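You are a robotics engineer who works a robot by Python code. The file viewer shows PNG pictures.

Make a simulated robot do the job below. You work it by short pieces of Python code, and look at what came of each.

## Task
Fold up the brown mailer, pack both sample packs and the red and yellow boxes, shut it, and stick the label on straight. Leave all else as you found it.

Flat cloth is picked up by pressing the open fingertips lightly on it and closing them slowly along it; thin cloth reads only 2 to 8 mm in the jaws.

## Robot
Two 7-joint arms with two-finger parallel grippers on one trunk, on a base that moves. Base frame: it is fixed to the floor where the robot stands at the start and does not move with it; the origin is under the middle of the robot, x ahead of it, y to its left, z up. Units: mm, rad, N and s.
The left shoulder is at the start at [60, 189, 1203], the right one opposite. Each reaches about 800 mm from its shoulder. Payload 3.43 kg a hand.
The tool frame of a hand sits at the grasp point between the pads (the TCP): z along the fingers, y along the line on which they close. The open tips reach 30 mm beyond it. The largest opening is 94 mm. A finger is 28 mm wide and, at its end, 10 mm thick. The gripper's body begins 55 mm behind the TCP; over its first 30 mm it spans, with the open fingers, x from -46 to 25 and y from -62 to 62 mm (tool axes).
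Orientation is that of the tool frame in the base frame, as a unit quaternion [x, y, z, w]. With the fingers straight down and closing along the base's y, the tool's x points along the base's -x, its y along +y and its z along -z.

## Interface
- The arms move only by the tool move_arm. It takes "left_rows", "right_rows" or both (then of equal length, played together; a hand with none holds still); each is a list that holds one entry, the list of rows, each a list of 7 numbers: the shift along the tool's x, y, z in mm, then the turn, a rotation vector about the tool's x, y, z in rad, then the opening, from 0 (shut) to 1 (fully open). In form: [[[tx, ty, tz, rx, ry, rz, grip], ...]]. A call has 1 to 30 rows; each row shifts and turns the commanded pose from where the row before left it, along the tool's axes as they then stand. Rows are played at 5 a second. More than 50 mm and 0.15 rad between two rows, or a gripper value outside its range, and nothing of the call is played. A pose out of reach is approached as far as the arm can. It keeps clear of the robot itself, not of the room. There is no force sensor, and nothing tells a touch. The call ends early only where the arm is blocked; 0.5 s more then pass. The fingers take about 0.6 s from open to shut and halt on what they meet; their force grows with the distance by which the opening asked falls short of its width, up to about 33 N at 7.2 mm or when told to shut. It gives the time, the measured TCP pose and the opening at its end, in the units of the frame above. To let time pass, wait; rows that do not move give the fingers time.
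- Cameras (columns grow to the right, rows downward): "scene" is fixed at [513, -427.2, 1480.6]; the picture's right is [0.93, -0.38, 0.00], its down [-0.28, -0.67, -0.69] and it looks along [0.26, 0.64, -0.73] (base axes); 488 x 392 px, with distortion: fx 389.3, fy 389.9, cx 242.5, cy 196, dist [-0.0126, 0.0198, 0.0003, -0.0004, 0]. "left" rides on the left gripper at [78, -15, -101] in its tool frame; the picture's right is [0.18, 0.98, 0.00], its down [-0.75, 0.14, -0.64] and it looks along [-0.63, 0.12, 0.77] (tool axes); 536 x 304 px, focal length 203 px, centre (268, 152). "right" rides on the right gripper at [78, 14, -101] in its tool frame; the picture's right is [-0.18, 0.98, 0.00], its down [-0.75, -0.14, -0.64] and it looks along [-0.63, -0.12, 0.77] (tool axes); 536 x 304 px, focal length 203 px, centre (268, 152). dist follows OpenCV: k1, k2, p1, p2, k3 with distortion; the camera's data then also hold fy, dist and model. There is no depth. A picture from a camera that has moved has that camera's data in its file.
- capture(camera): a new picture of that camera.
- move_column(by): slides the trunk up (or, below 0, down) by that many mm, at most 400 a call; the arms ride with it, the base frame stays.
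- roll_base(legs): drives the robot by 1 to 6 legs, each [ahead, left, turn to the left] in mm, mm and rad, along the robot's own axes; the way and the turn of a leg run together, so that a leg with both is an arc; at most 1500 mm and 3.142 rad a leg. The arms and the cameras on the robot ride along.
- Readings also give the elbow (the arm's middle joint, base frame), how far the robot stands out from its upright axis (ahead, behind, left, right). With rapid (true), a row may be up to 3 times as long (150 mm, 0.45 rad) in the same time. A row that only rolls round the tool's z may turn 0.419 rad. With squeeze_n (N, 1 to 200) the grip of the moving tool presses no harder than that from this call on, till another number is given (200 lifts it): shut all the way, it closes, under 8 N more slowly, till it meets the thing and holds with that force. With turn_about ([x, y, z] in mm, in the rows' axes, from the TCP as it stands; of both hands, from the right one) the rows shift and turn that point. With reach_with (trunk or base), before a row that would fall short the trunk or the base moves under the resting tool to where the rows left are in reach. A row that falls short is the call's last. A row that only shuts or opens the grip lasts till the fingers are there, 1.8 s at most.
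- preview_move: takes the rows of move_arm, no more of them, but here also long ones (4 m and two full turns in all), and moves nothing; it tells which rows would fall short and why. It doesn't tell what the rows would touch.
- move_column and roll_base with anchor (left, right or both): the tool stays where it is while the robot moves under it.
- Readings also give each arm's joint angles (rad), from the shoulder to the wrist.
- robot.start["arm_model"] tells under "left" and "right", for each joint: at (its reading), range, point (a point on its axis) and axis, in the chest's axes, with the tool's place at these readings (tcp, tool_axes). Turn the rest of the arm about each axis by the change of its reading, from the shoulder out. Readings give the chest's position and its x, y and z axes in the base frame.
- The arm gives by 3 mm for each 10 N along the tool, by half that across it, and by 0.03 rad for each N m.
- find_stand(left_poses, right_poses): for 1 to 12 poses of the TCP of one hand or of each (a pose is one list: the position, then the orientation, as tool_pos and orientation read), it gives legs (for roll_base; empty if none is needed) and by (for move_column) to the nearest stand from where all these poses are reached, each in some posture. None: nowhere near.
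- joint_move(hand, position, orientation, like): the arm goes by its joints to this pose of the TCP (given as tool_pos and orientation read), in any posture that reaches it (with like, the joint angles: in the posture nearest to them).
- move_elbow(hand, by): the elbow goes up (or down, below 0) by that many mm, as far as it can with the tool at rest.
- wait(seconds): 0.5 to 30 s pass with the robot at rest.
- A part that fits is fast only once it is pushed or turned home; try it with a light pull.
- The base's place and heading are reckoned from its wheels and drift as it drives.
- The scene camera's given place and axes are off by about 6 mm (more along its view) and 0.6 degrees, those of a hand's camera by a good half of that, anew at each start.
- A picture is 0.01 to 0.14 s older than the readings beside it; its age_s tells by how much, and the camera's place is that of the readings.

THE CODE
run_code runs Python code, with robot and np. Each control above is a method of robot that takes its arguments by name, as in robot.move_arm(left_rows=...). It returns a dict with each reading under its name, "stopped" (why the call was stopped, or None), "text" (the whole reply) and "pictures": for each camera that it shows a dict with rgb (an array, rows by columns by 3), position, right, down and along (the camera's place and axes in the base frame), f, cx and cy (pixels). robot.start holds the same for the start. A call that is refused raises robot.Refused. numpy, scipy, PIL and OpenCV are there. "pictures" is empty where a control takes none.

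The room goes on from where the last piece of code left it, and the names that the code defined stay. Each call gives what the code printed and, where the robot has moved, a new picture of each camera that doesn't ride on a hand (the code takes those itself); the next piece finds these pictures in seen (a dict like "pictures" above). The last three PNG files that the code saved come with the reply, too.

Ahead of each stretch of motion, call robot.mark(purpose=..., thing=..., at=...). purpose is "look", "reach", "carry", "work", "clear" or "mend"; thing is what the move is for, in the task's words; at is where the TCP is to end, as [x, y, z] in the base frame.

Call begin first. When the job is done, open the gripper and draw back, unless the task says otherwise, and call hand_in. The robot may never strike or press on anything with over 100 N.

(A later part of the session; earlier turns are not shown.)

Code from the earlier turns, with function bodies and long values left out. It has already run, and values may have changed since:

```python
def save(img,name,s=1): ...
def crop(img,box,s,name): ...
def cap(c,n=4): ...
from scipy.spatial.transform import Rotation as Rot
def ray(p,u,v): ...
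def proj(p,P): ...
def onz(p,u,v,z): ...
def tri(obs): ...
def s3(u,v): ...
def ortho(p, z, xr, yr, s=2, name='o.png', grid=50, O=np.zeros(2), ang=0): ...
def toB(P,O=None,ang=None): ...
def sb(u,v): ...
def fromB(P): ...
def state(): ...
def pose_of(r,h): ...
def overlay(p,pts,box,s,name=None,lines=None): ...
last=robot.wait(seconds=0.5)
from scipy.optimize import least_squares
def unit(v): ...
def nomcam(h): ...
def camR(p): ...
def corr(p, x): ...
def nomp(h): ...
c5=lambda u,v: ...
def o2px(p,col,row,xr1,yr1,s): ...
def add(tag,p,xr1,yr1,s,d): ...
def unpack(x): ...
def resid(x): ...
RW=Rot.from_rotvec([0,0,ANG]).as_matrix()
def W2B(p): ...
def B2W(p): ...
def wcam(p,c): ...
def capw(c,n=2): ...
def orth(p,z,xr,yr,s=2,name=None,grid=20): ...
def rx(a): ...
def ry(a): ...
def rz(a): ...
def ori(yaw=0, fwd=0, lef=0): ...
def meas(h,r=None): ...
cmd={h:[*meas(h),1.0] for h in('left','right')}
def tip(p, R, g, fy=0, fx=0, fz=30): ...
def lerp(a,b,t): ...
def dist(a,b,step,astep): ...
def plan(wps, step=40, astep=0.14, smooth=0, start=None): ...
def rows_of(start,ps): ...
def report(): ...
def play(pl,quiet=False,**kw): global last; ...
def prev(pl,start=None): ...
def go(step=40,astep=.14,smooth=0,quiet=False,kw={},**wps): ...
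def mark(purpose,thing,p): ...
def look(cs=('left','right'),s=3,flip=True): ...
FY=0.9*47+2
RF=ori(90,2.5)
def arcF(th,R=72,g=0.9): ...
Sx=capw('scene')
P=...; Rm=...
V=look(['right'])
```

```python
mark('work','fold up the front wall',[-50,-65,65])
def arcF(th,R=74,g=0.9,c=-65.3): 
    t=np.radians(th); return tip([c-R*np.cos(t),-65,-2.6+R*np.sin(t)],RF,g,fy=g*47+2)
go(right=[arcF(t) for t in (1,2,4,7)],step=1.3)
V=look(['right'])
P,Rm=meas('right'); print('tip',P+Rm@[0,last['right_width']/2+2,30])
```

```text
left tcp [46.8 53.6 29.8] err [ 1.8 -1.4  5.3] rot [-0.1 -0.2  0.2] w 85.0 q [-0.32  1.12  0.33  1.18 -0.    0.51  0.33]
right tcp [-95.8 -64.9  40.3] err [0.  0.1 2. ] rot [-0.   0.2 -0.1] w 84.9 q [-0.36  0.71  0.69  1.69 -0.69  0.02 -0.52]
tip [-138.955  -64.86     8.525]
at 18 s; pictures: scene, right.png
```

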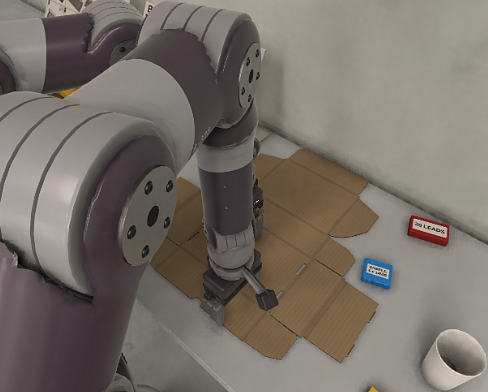

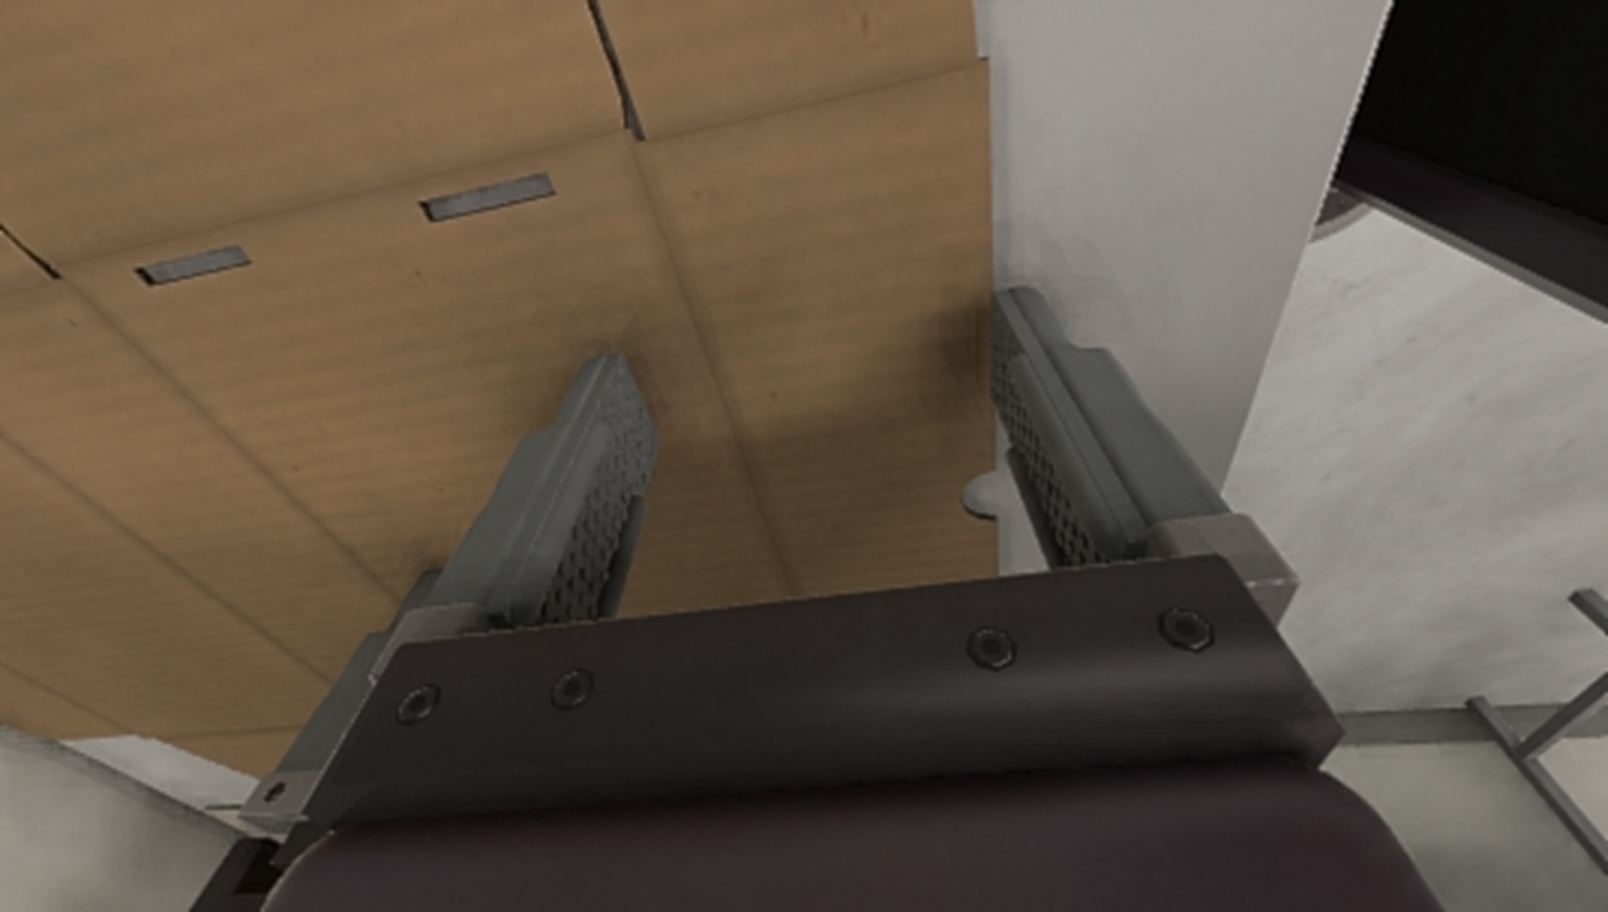

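```python
orth(V['right'],0,(-180,-10),(-150,50),6,'c.png',10)
crop(V['right']['rgb'],(280,0,380,200),7,'b.png')
```

```text
at 18 s; pictures: c.png, b.png
```

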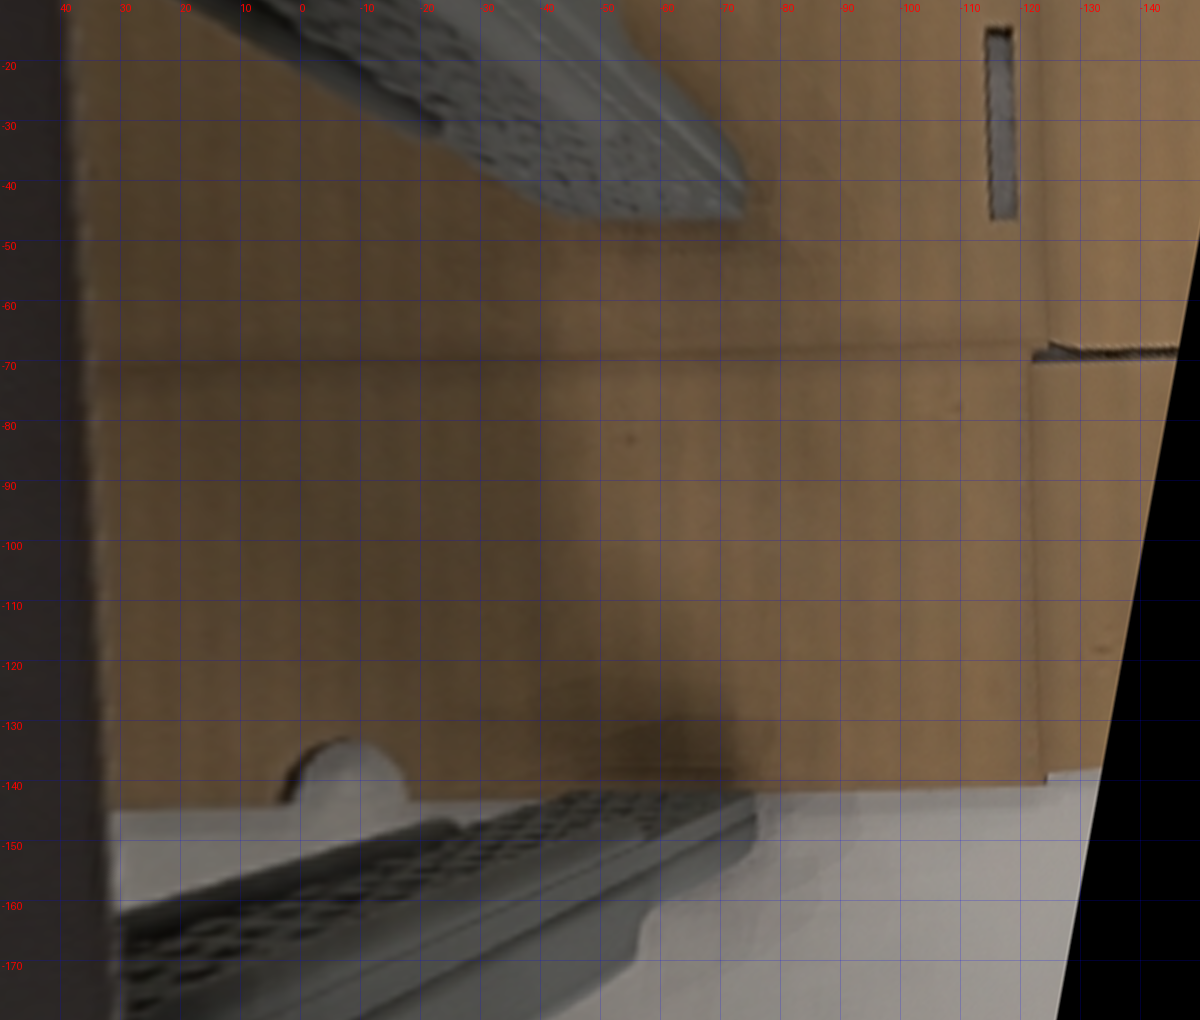

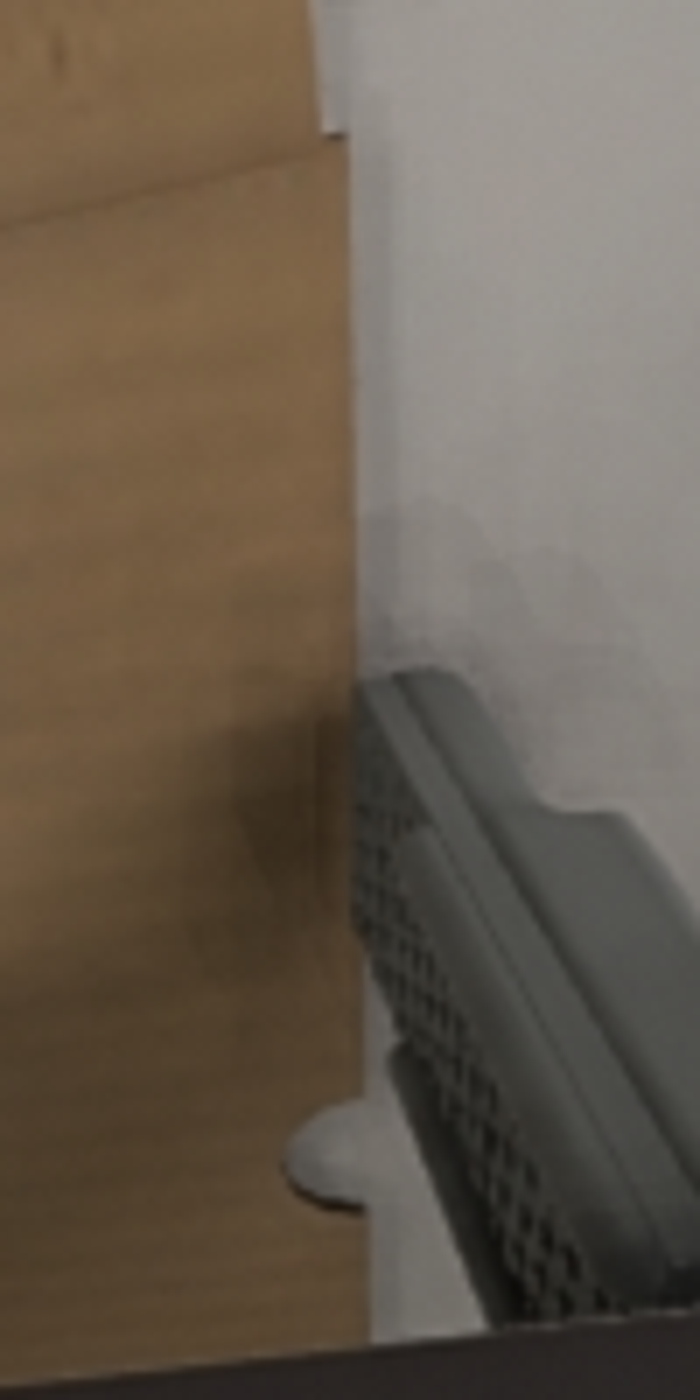

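```python
mark('mend','front wall edge',[-102,-65,28])
RF=ori(91.2,1.5)
go(right=[tip([-147.5,-65,4],RF,0.9,fy=FY),tip([-146.5,-65,-3.6],RF,0.9,fy=FY)],left=[tip([45,55,-7],ori(0),0.9),tip([45,55,-9],ori(0),0.9)],step=8)
P,Rm=meas('right'); print('tip',P+Rm@[0,last['right_width']/2+2,30])
p=list(cmd['right']); p[2]=0.0
play({'right':[p]},squeeze_n=5)
P,Rm=meas('right'); print('tip',P+Rm@[0,last['right_width']/2+2,30])
V=look(['right'])
```

```text
left tcp [46.7 53.7 29.7] err [ 1.7 -1.3  8.7] rot [ 0.1 -0.2  0.2] w 85.0 q [-0.32  1.12  0.33  1.18 -0.    0.51  0.33]
right tcp [-104.7  -64.9   28.2] err [-1.6 -0.8  0.7] rot [ 0.1 -0.1  0. ] w 84.9 q [-0.37  0.73  0.72  1.66 -0.7   0.01 -0.53]
tip [-148.246  -65.82    -3.023]
left tcp [46.8 53.5 29.7] err [ 1.8 -1.5  8.7] rot [ 0.  -0.4  0.1] w 85.0 q [-0.32  1.12  0.33  1.18 -0.    0.51  0.33]
right tcp [-104.7  -64.7   29.2] err [-1.7 -0.6  1.7] rot [-0.   0.3  0. ] w 69.0 q [-0.37  0.74  0.7   1.67 -0.7   0.01 -0.53]
tip [-140.582  -65.432   -1.582]
at 25 s; pictures: scene, right.png
```

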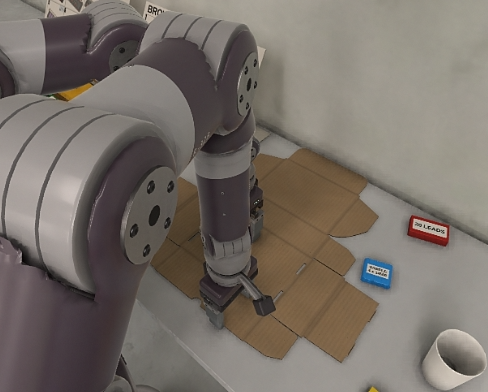

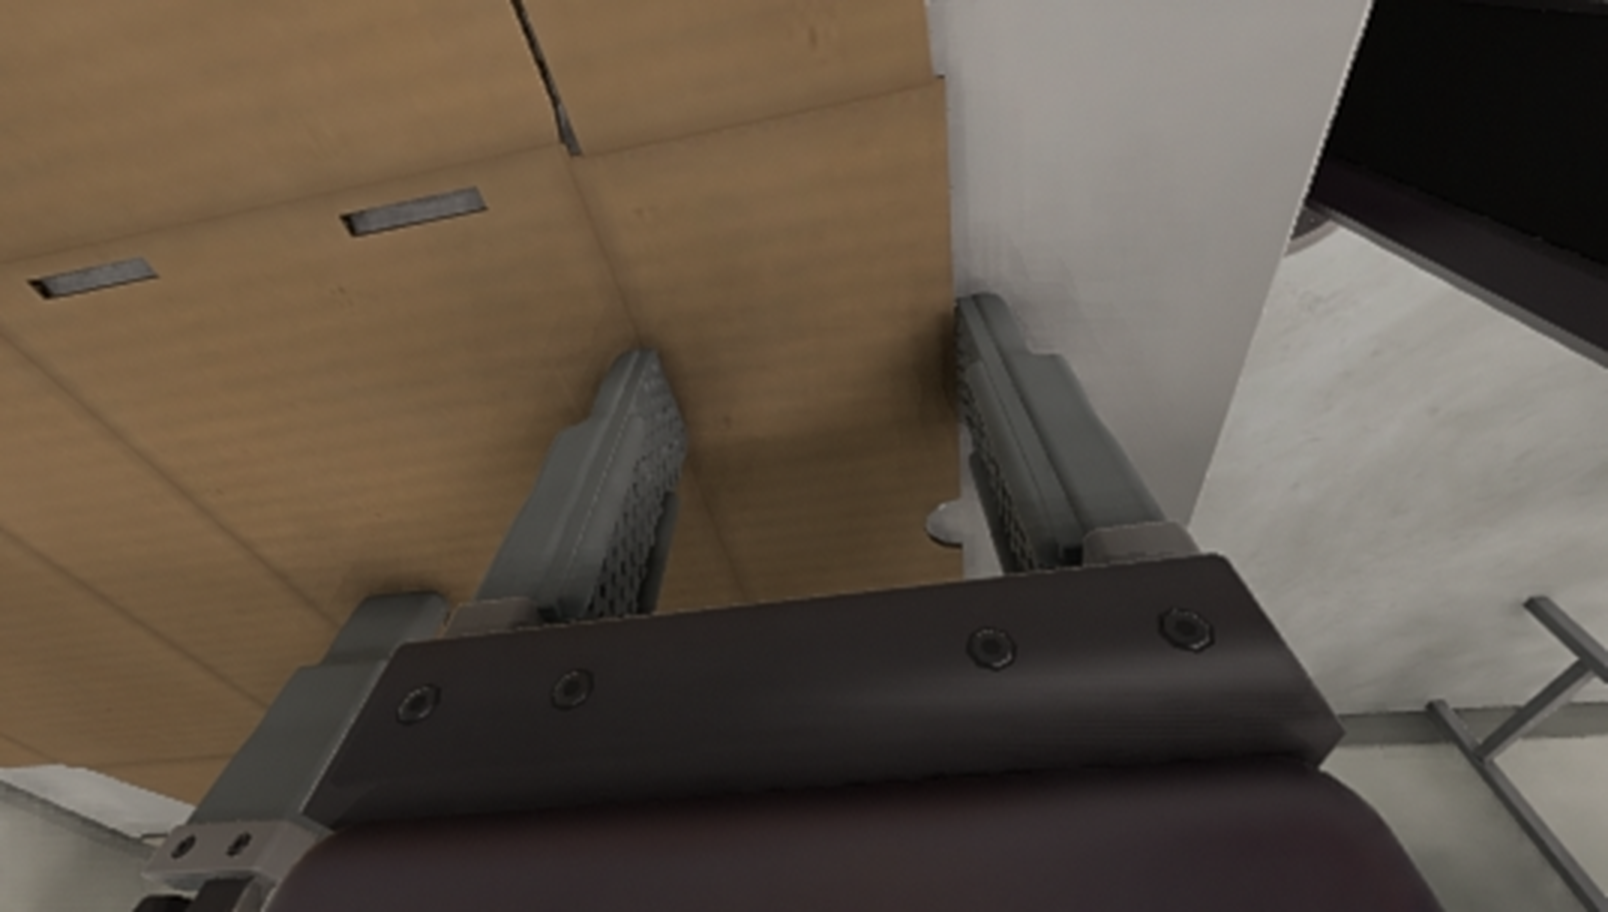

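```python
mark('work','fold up the front wall',[-70,-65,70])
def shifted(h,d,g=None):
    p=cmd[h]; return [p[0]+np.array(d,float),p[1],p[2] if g is None else g]
go(right=[shifted('right',[0,0,11])],step=1.8)
P,Rm=meas('right'); print('tip',P+Rm@[0,last['right_width']/2+2,30])
V=look(['right'])
```

```text
left tcp [47.1 53.5 29.7] err [ 2.1 -1.5  8.7] rot [ 0.  -0.5  0.2] w 84.9 q [-0.32  1.12  0.33  1.18 -0.    0.51  0.33]
right tcp [-104.7  -64.9   41.5] err [-1.7 -0.8  3. ] rot [ 0.1 -0.2  0. ] w 44.5 q [-0.37  0.71  0.68  1.71 -0.7   0.01 -0.53]
tip [-128.096  -65.318   10.798]
at 28 s; pictures: scene, right.png
```

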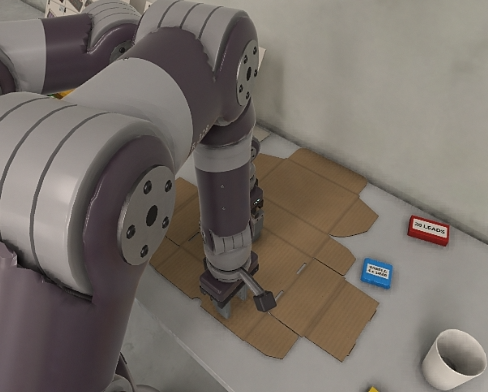

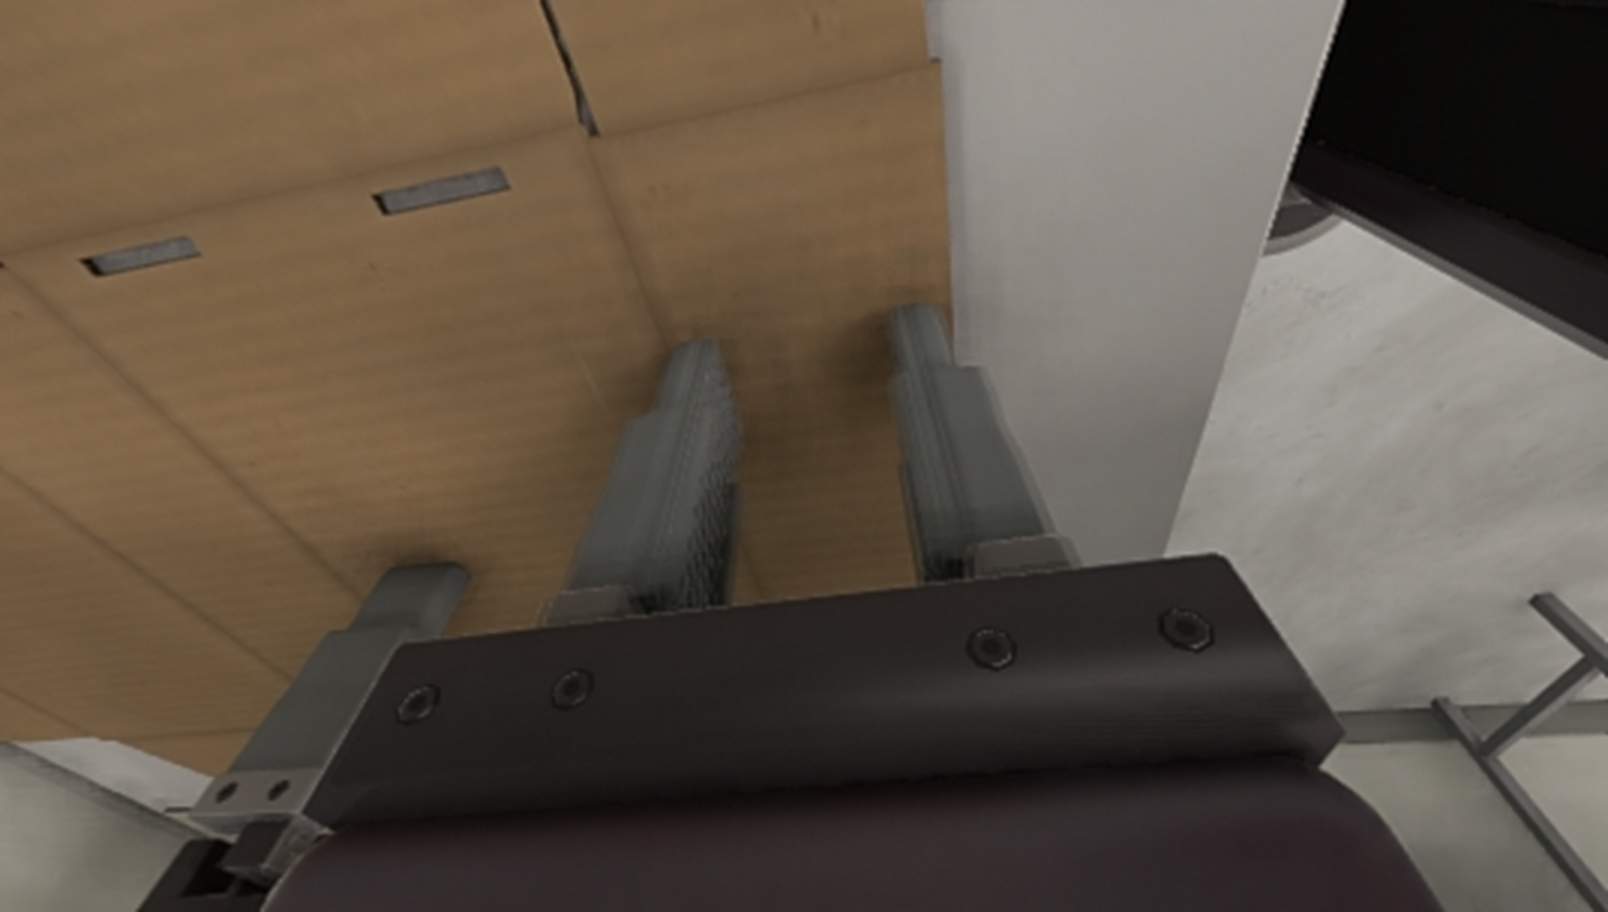

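```python
AM=robot.start['arm_model']
def fk(h,qq,chest=None):
    m=AM[h]; Rm=np.eye(3); t=np.zeros(3); pts=[]
    for i in range(7):
        p=Rm@np.array(m['point'][i])+t; a=Rm@unit(m['axis'][i]); pts.append(p)
        Ri=Rot.from_rotvec(a*(qq[i]-m['at'][i])).as_matrix()
        t=Ri@(t-p)+p; Rm=Ri@Rm
    P=Rm@np.array(m['tcp'])+t; Rt=Rm@np.array(m['tool_axes']).T
    C,A=chest or chestW()
    return C+A@P,A@Rt,np.array([C+A@p for p in pts])
def chestW(): return B2W(last['chest position']),RW.T@np.array(last['chest axes']).T
def ik(h,pose,q0=None,chest=None):
    q0=np.array(last[h+'_joint angles'] if q0 is None else q0,float); rg=np.array(AM[h]['range'])
    def f(x):
        P,Rm,_=fk(h,x,chest); return np.concatenate([P-pose[0],200*Rot.from_matrix(Rm@pose[1].T).as_rotvec(),0.5*(x-q0)])
    s=least_squares(f,np.clip(q0,rg[:,0]+.03,rg[:,1]-.03),bounds=(rg[:,0]+.02,rg[:,1]-.02))
    return s.x,np.linalg.norm(s.fun[:6])
for h in('left','right'): print(fk(h,last[h+'_joint angles'])[0],meas(h)[0])
print(chestW())
for t,v in((45,-70),(45,-90),(50,-70)):
    Rr=ori(91.2,90-t); p=tip([-141+20,v,-22],Rr,.55,fy=.55*47+2)
    print(t,v,ik('right',p)); prev({'right':[shifted('right',[0,0,60]),p]})
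V=look(['right'])
```

```text
[44.528 54.742 31.75 ] [47.064 53.477 29.7  ]
[-105.622  -63.862   42.905] [-104.746  -64.875   41.5  ]
(array([-459.744,   14.526,  401.   ]), array([[ 1.   ,  0.005,  0.   ],
       [-0.005,  1.   , -0.   ],
       [-0.   ,  0.   ,  1.   ]]))
45 -70 (array([-0.668,  0.89 ,  0.991,  1.737,  0.488, -1.188, -1.282]), np.float64(0.003621666850673617))
2 rows: right hand would fall short: row 2 (row 2: joint 3 at its end (1 is at the shoulder); short by 53.0 mm and 0.489 rad; another posture of the arm reaches the last pose; with reach_with the robot looks for a place from which the rows are in reach)
45 -90 (array([-0.569,  0.867,  1.05 ,  1.724,  0.412, -1.229, -1.316]), np.float64(0.003457265790337805))
2 rows: right hand would fall short: row 2 (row 2: joint 3 at its end (1 is at the shoulder); short by 56.0 mm and 0.489 rad; another posture of the arm reaches the last pose; with reach_with the robot looks for a place from which the rows are in reach)
50 -70 (array([-0.612,  0.851,  0.951,  1.771,  0.43 , -1.075, -1.317]), np.float64(0.003501582095917779))
2 rows: right hand would fall short: row 2 (row 2: joint 3 at its end (1 is at the shoulder); short by 47.0 mm and 0.384 rad; another posture of the arm reaches the last pose; with reach_with the robot looks for a place from which the rows are in reach)
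at 30 s; pictures: scene, right.png
```

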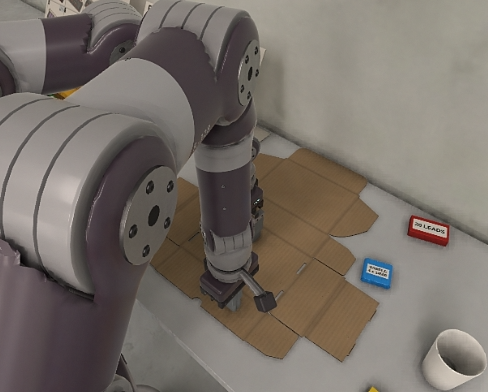

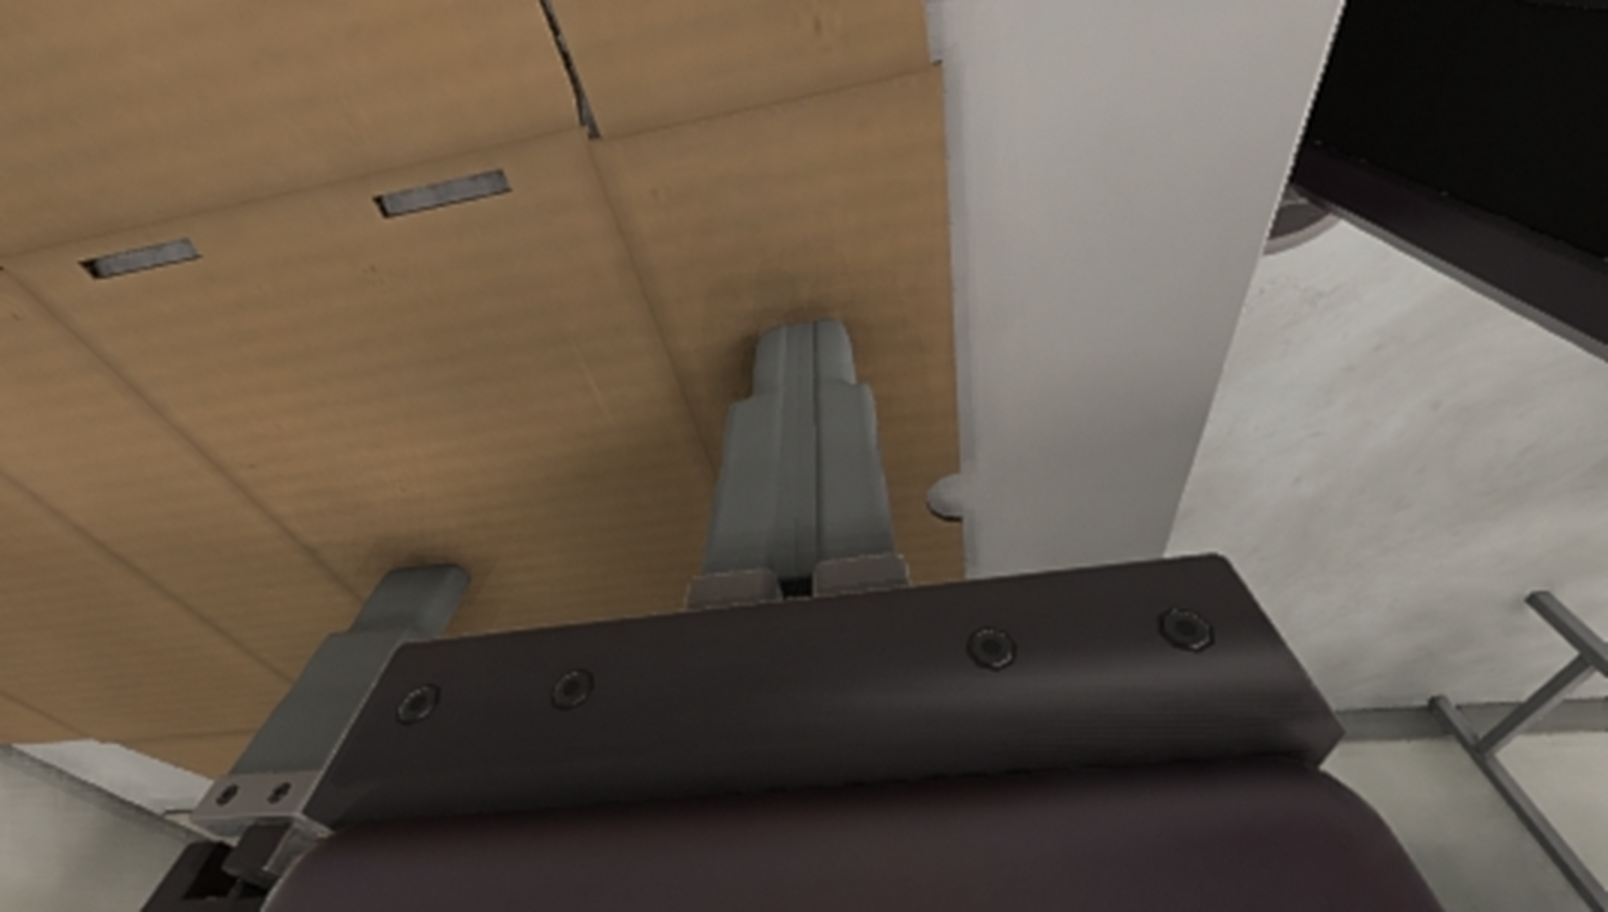

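```python
def tilt(az,t,R0_):
    # lean so that the fingers point t degrees off the vertical toward azimuth az (0 = +u, 90 = +v)
    return rz(az)@ry(-t)@rz(-az)@R0_
Rb=ori(91.2)
for az0 in (60,35):
  for v in (-70,):
    pre=tip([-141-8,v,12],tilt(0,45,Rb),.55,fy=.55*47+2)
    p=tip([-141+20,v,-22],tilt(0,45,Rb),.55,fy=.55*47+2)
    w=[[cmd['right'][0]+[-10,0,20],tilt(az0,12,Rb),.3],[cmd['right'][0]+[-30,0,25],tilt(az0/2,28,Rb),.5],pre,p]
    prev(plan({'right':w},30,.1,smooth=0))
```

```text
12 rows: right hand would fall short: row 9, 10 (row 9: the arm would meet the robot's body; short by 3.0 mm and 0.07 rad; another posture of the arm reaches the last pose; with reach_with the robot looks for a place from which the rows are in reach)
10 rows: right hand would fall short: row 8, 9 (row 8: the arm would meet the robot's body; short by 6.0 mm and 0.105 rad; another posture of the arm reaches the last pose; with reach_with the robot looks for a place from which the rows are in reach)
at 30 s; pictures: scene
```

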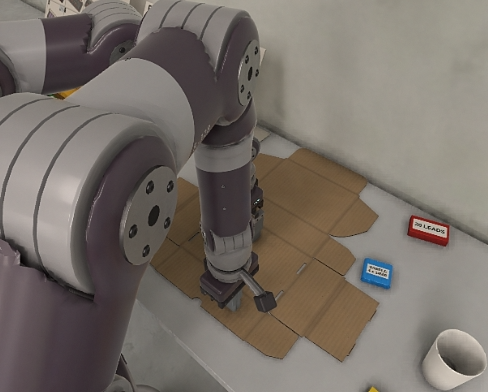

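```python
def oriF(t,gam,yaw=1.2):
    # closing axis across the front wall; leaning gam to the left in the wall's plane, then t forward
    return rz(yaw)@ry(-t)@rx(gam)@ori(90)
G_=.55; FYg=G_*47+2
for t,gam,v in((45,25,-70),(45,30,-60),(40,25,-60)):
    Rr=oriF(t,gam); s_=29
    p=tip([-141+s_*np.sin(np.radians(t)),v,-2-s_*np.cos(np.radians(t))],Rr,G_,fy=FYg)
    pre=[p[0]-Rr[:,2]*40,Rr,G_]
    w=[[cmd['right'][0]+[-10,-5,20],oriF(8,12),.3],pre,p]
    print(t,gam,v); prev(plan({'right':w},30,.1,smooth=0))
```

```text
45 25 -70
11 rows: every row is in reach
45 30 -60
11 rows: every row is in reach
40 25 -60
10 rows: every row is in reach
at 30 s; pictures: scene
```

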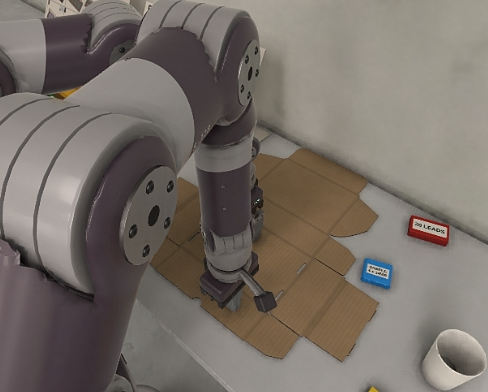

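```python
Rr=oriF(45,28)
p=tip([-141+20.5,-55,-22.5],Rr,G_,fy=FYg)
pre=[p[0]-Rr[:,2]*45+[0,0,22],Rr,G_]
mark('reach','brown mailer front wall',pre[0])
pl=plan({'right':[[cmd['right'][0]+[-10,-5,22],oriF(8,12),.3],pre],'left':[tip([45,55,-6],ori(0),.9)]*2},30,.1,smooth=1)
prev(pl); play(pl,squeeze_n=200)
def roll(legs,**kw):
    global last
    c0=np.array(last['robot x, y, heading']); last=robot.roll_base(legs=legs,**kw); print(last['stopped'])
    c1=np.array(last['robot x, y, heading']); Rz=Rot.from_rotvec([0,0,c1[2]-c0[2]]).as_matrix()
    for h in cmd:
        if kw.get('anchor') in (h,'both'): continue
        Pb=W2B(cmd[h][0])-np.array([*c0[:2],0]); cmd[h]=[B2W(Rz@Pb+np.array([*c1[:2],0])),RW.T@Rz@RW@cmd[h][1],cmd[h][2]]
    print(c0,c1); report()
mark('carry','brown mailer to the bench edge',[45-115,55,30])
roll([[-115.,0.,0.]])
V=look(['left','right','scene'])
```

```text
10 rows: right hand would fall short: row 10 (row 10: the arm would meet the robot's body; short by 3.0 mm and 0.052 rad; the last pose is in reach with the trunk moved by 50.0 mm; with reach_with the robot looks for a place from which the rows are in reach)
left tcp [46.9 53.4 29.8] err [ 1.9 -1.6  5.8] rot [ 0.  -0.5  0.1] w 85.0 q [-0.32  1.13  0.28  1.23 -0.    0.5   0.33]
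right tcp [-145.8  -89.8   68. ] err [1.1 0.9 2. ] rot [-1.2  3.1 -0.5] w 51.4 q [ 0.07  0.35  1.49  1.66 -0.6  -1.12 -1.38]
stopped in leg 1: the robot was blocked; the commanded pose is now the measured one
[ 275.4   -192.4      0.452] [ 261.   -198.9     0.45]
left tcp [32.9 53.2 33.1] err [ 3.6 -1.3  9.1] rot [ 0.1 -1.   0.1] w 84.9 q [-0.32  1.13  0.27  1.23 -0.01  0.5   0.34]
right tcp [-162.   -89.5   64.9] err [ 0.9  1.4 -1.1] rot [-1.1  3.3 -0.4] w 51.4 q [ 0.07  0.35  1.49  1.66 -0.59 -1.12 -1.37]
at 34 s; pictures: scene, left.png, right.png, scene.png
```

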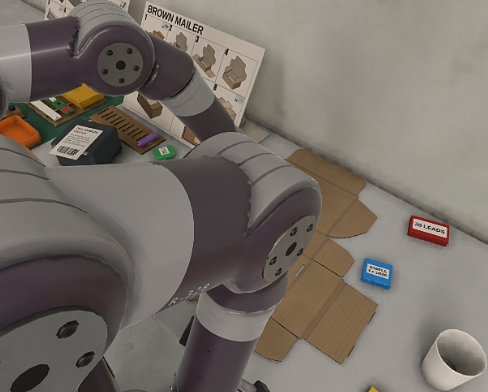

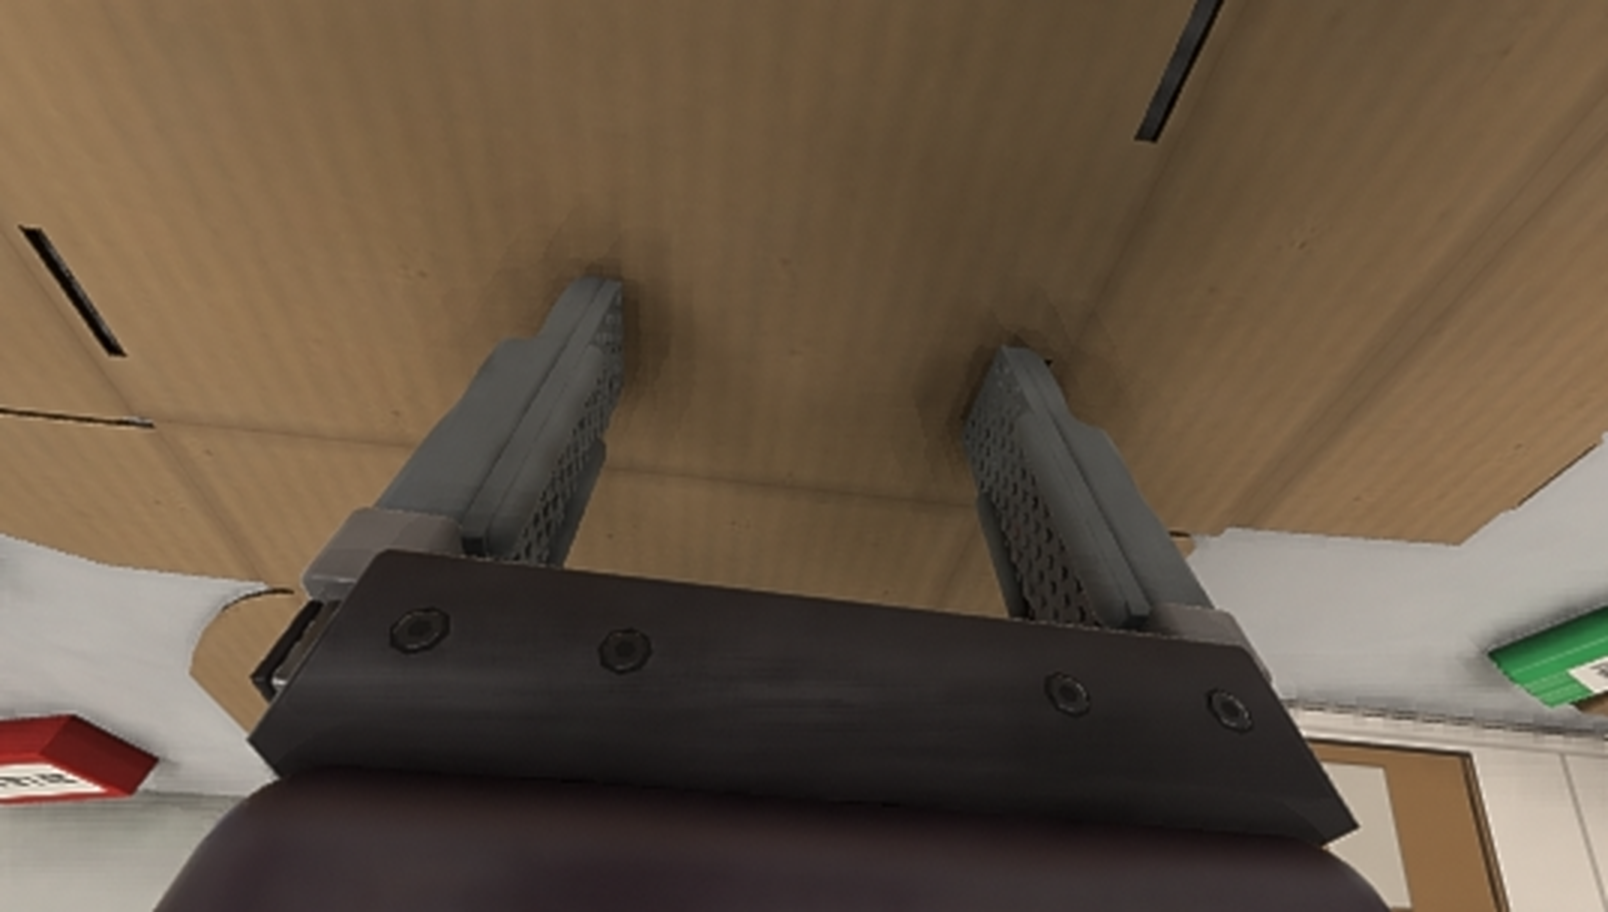

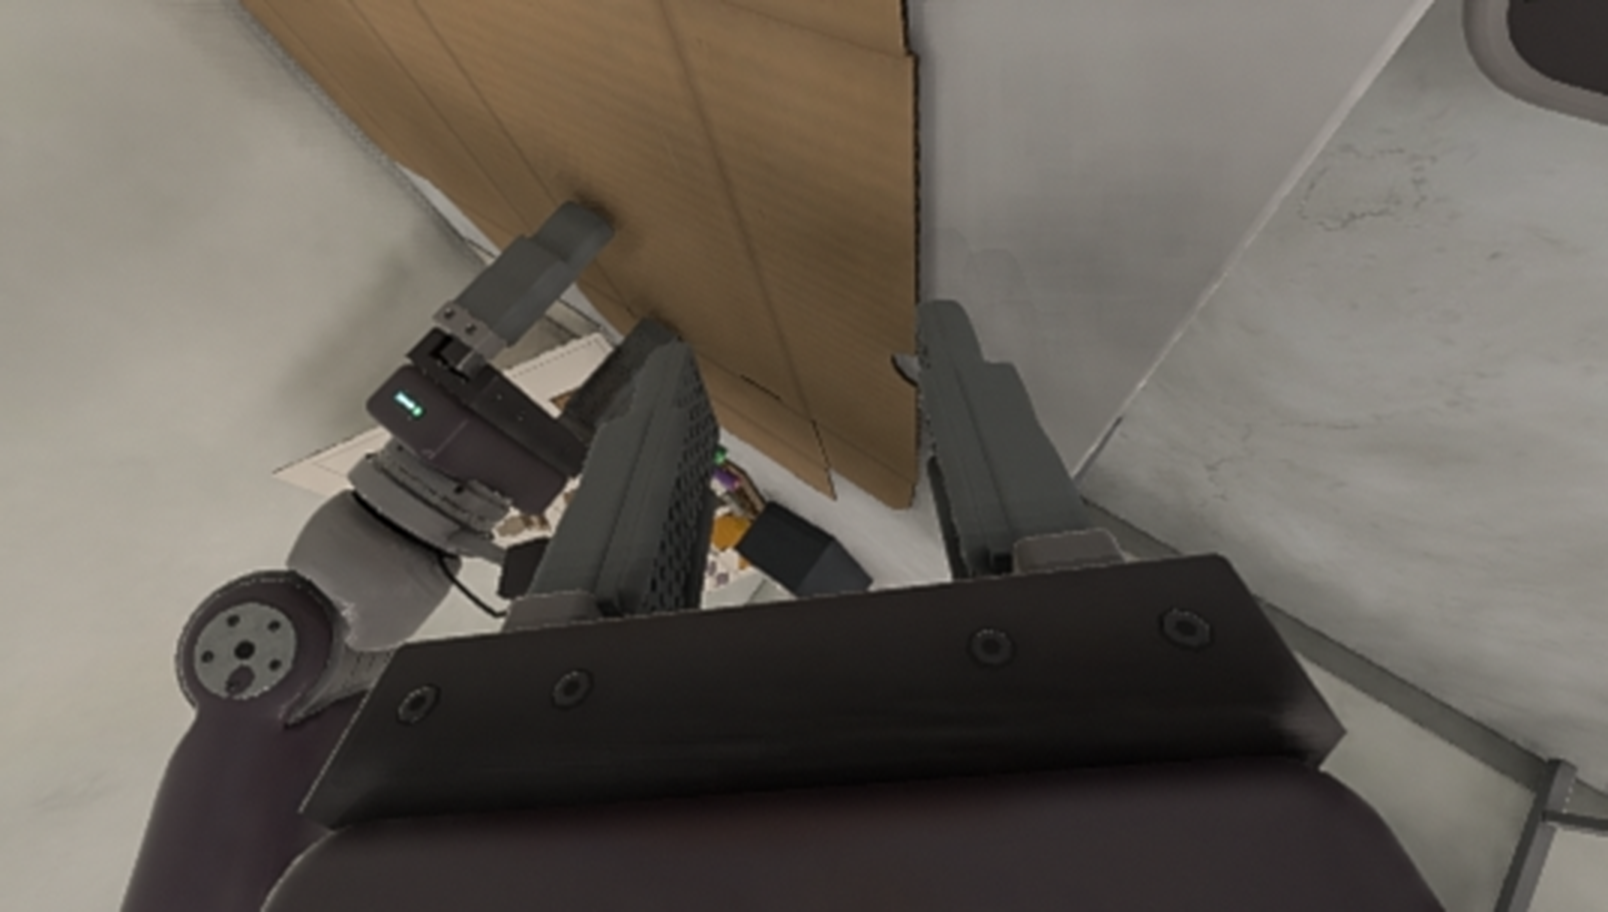

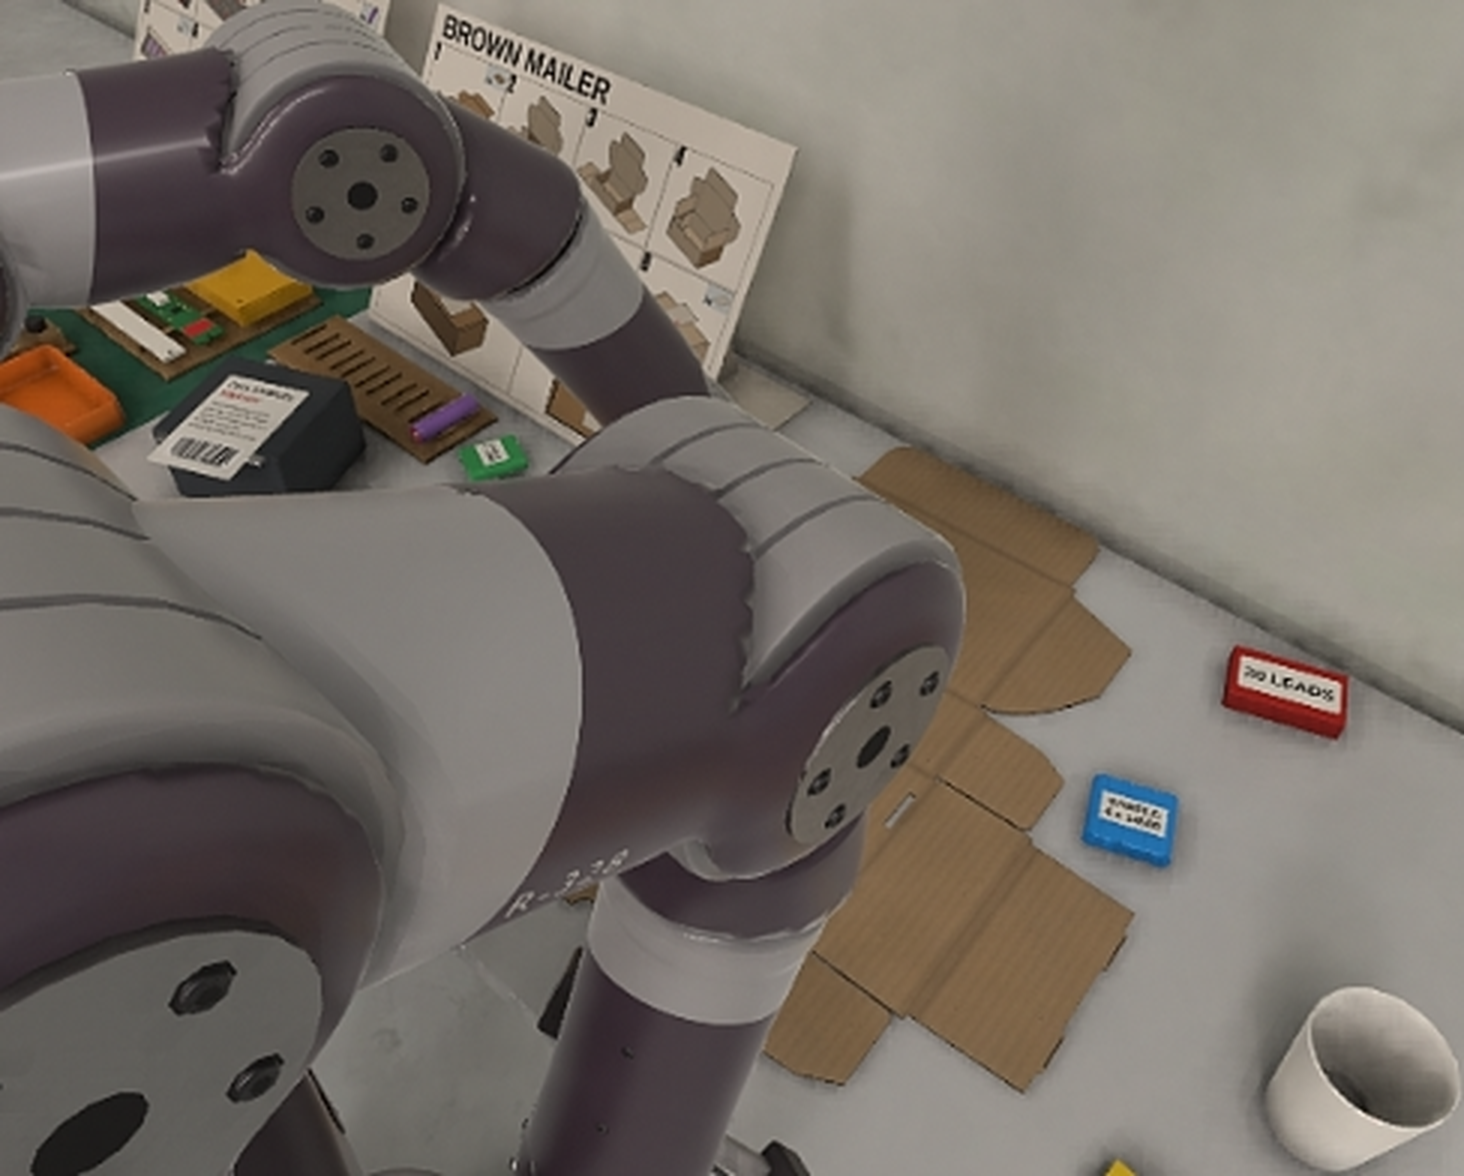

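```python
last=robot.wait(seconds=0.5); print(last['text'])
for h in cmd: cmd[h][:2]=meas(h)
report()
Vl=capw('left'); Vs=capw('scene')
orth(Vl,0,(-80,200),(-200,300),3,'a.png',10)
orth(Vs,0,(-220,400),(-340,200),2,'b.png',20)
```

```text
time: 34.3
left_tool_pos: [702.3, 60.2, 836.2]
left_orientation: [-0.226, 0.974, 0.003, 0.008]
left_width: 84.9
left_joint angles: [-0.319, 1.127, 0.272, 1.225, -0.014, 0.499, 0.339]
left_elbow: [534.7, 37.0, 1261.0]
right_tool_pos: [589.9, -154.2, 868.2]
right_orientation: [0.821, -0.4, -0.005, -0.407]
right_width: 51.4
right_joint angles: [0.068, 0.347, 1.492, 1.658, -0.595, -1.122, -1.374]
right_elbow: [582.8, -267.4, 1275.3]
trunk travel left (down, up): [-772.0, 218.0]
robot x, y, heading: [261.0, -198.9, 0.45]
stands out: [559.0, 249.0, 271.0, 259.0]
chest position: [263.2, -198.1, 1200.6]
chest axes: [[0.9, 0.4358, -0.0017], [-0.4358, 0.9, 0.0005], [0.0018, 0.0003, 1.0]]
left tcp [32.8 53.2 33.2] err [0. 0. 0.] rot [0. 0. 0.] w 84.9 q [-0.32  1.13  0.27  1.23 -0.01  0.5   0.34]
right tcp [-162.5  -89.8   65.2] err [0. 0. 0.] rot [0. 0. 0.] w 51.4 q [ 0.07  0.35  1.49  1.66 -0.6  -1.12 -1.37]
at 34 s; pictures: scene, a.png, b.png
```

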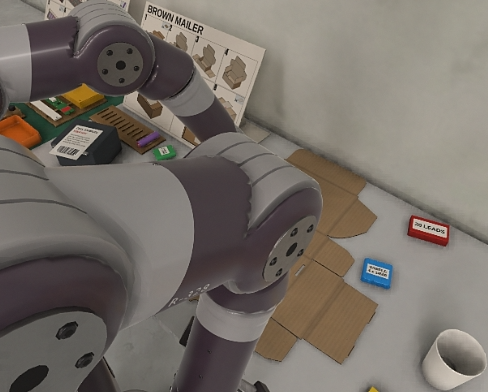

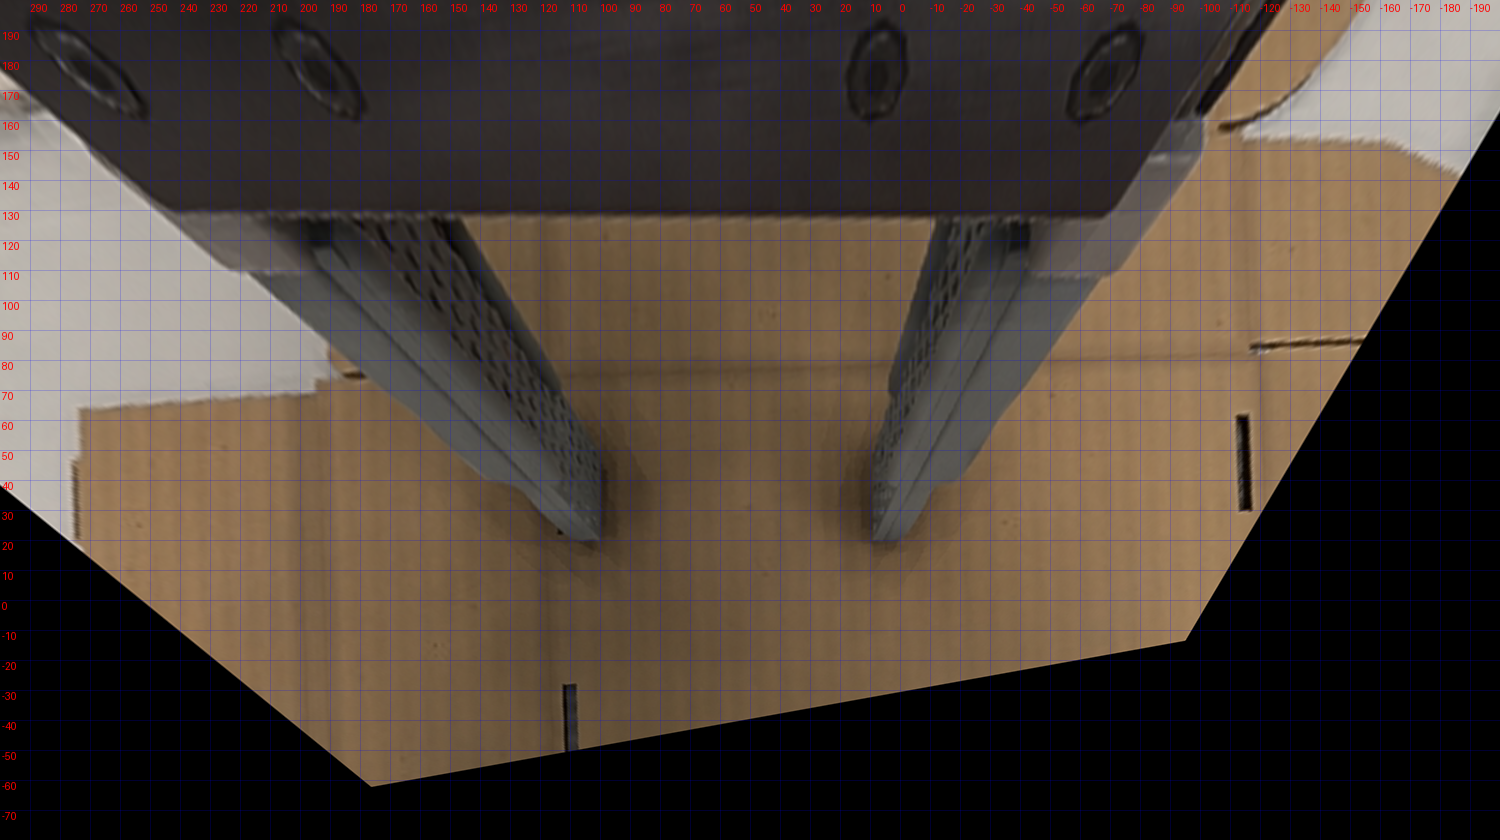

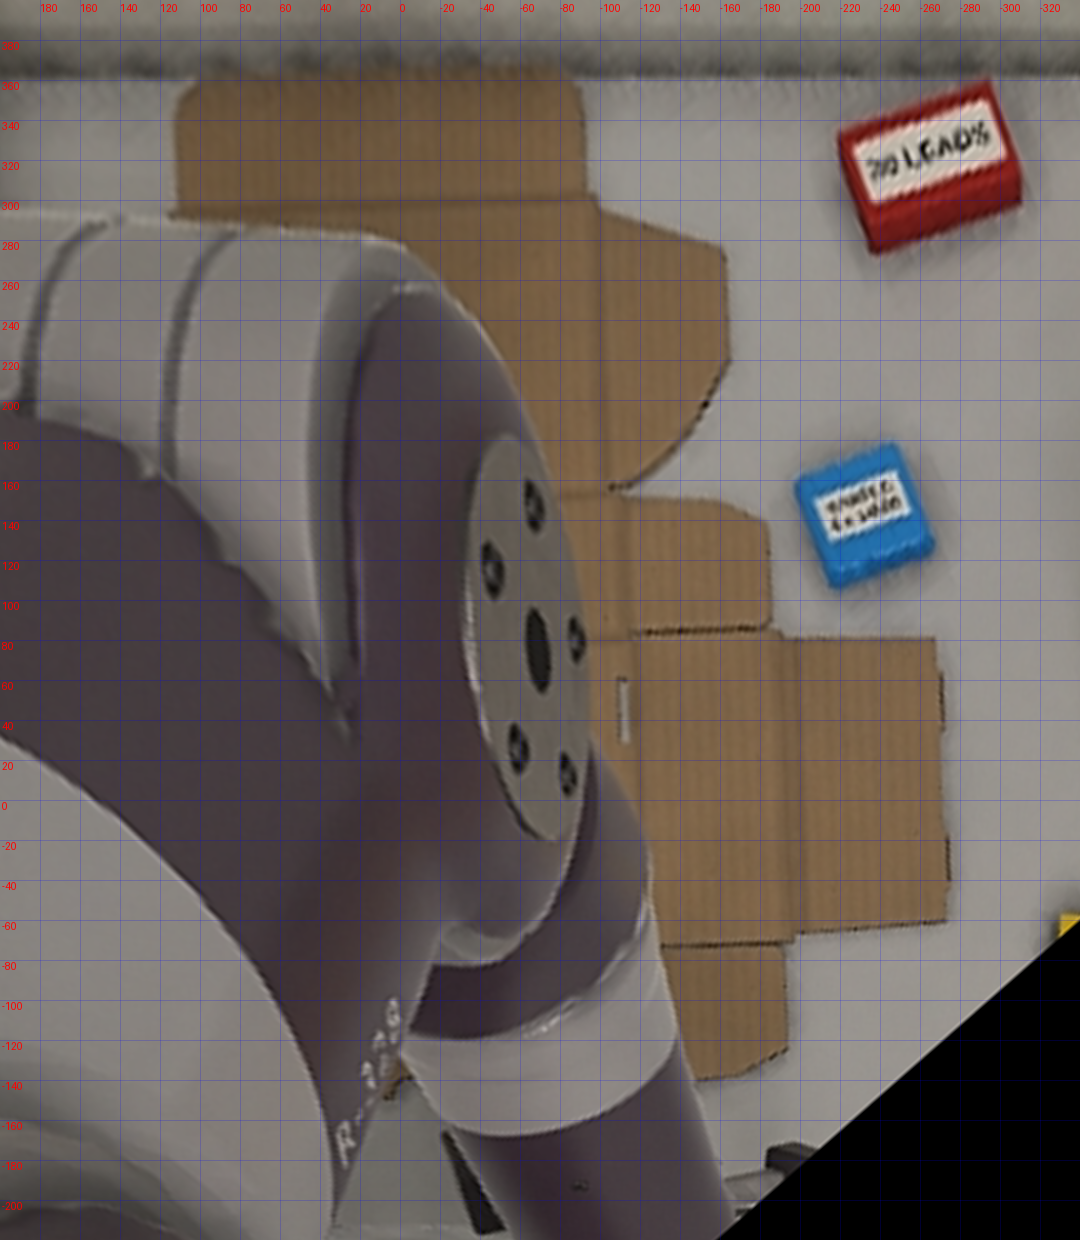

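```python
mark('mend','brown mailer to the bench edge',[0,15,30])
go(left=[tip([60,30,22],ori(0),.9)],step=20,quiet=True)
roll([[-105.,0.,0.]])
V=look(['left','scene'])
orth(V['left'],0,(-160,200),(-250,300),2.6,'a.png',10)
```

```text
None
[ 261.   -198.9     0.45] [ 168.4  -243.3     0.45]
left tcp [-44.4  29.5  51.8] err [-1.7 -1.4 -0.2] rot [0.  0.1 0. ] w 84.9 q [-0.34  1.21  0.18  1.08  0.    0.67  0.35]
right tcp [-265.5  -89.1   67.7] err [-0.3 -0.2  2.5] rot [-0.  0.  0.] w 51.4 q [ 0.07  0.35  1.49  1.66 -0.6  -1.12 -1.37]
at 37 s; pictures: scene, left.png, scene.png, a.png
```

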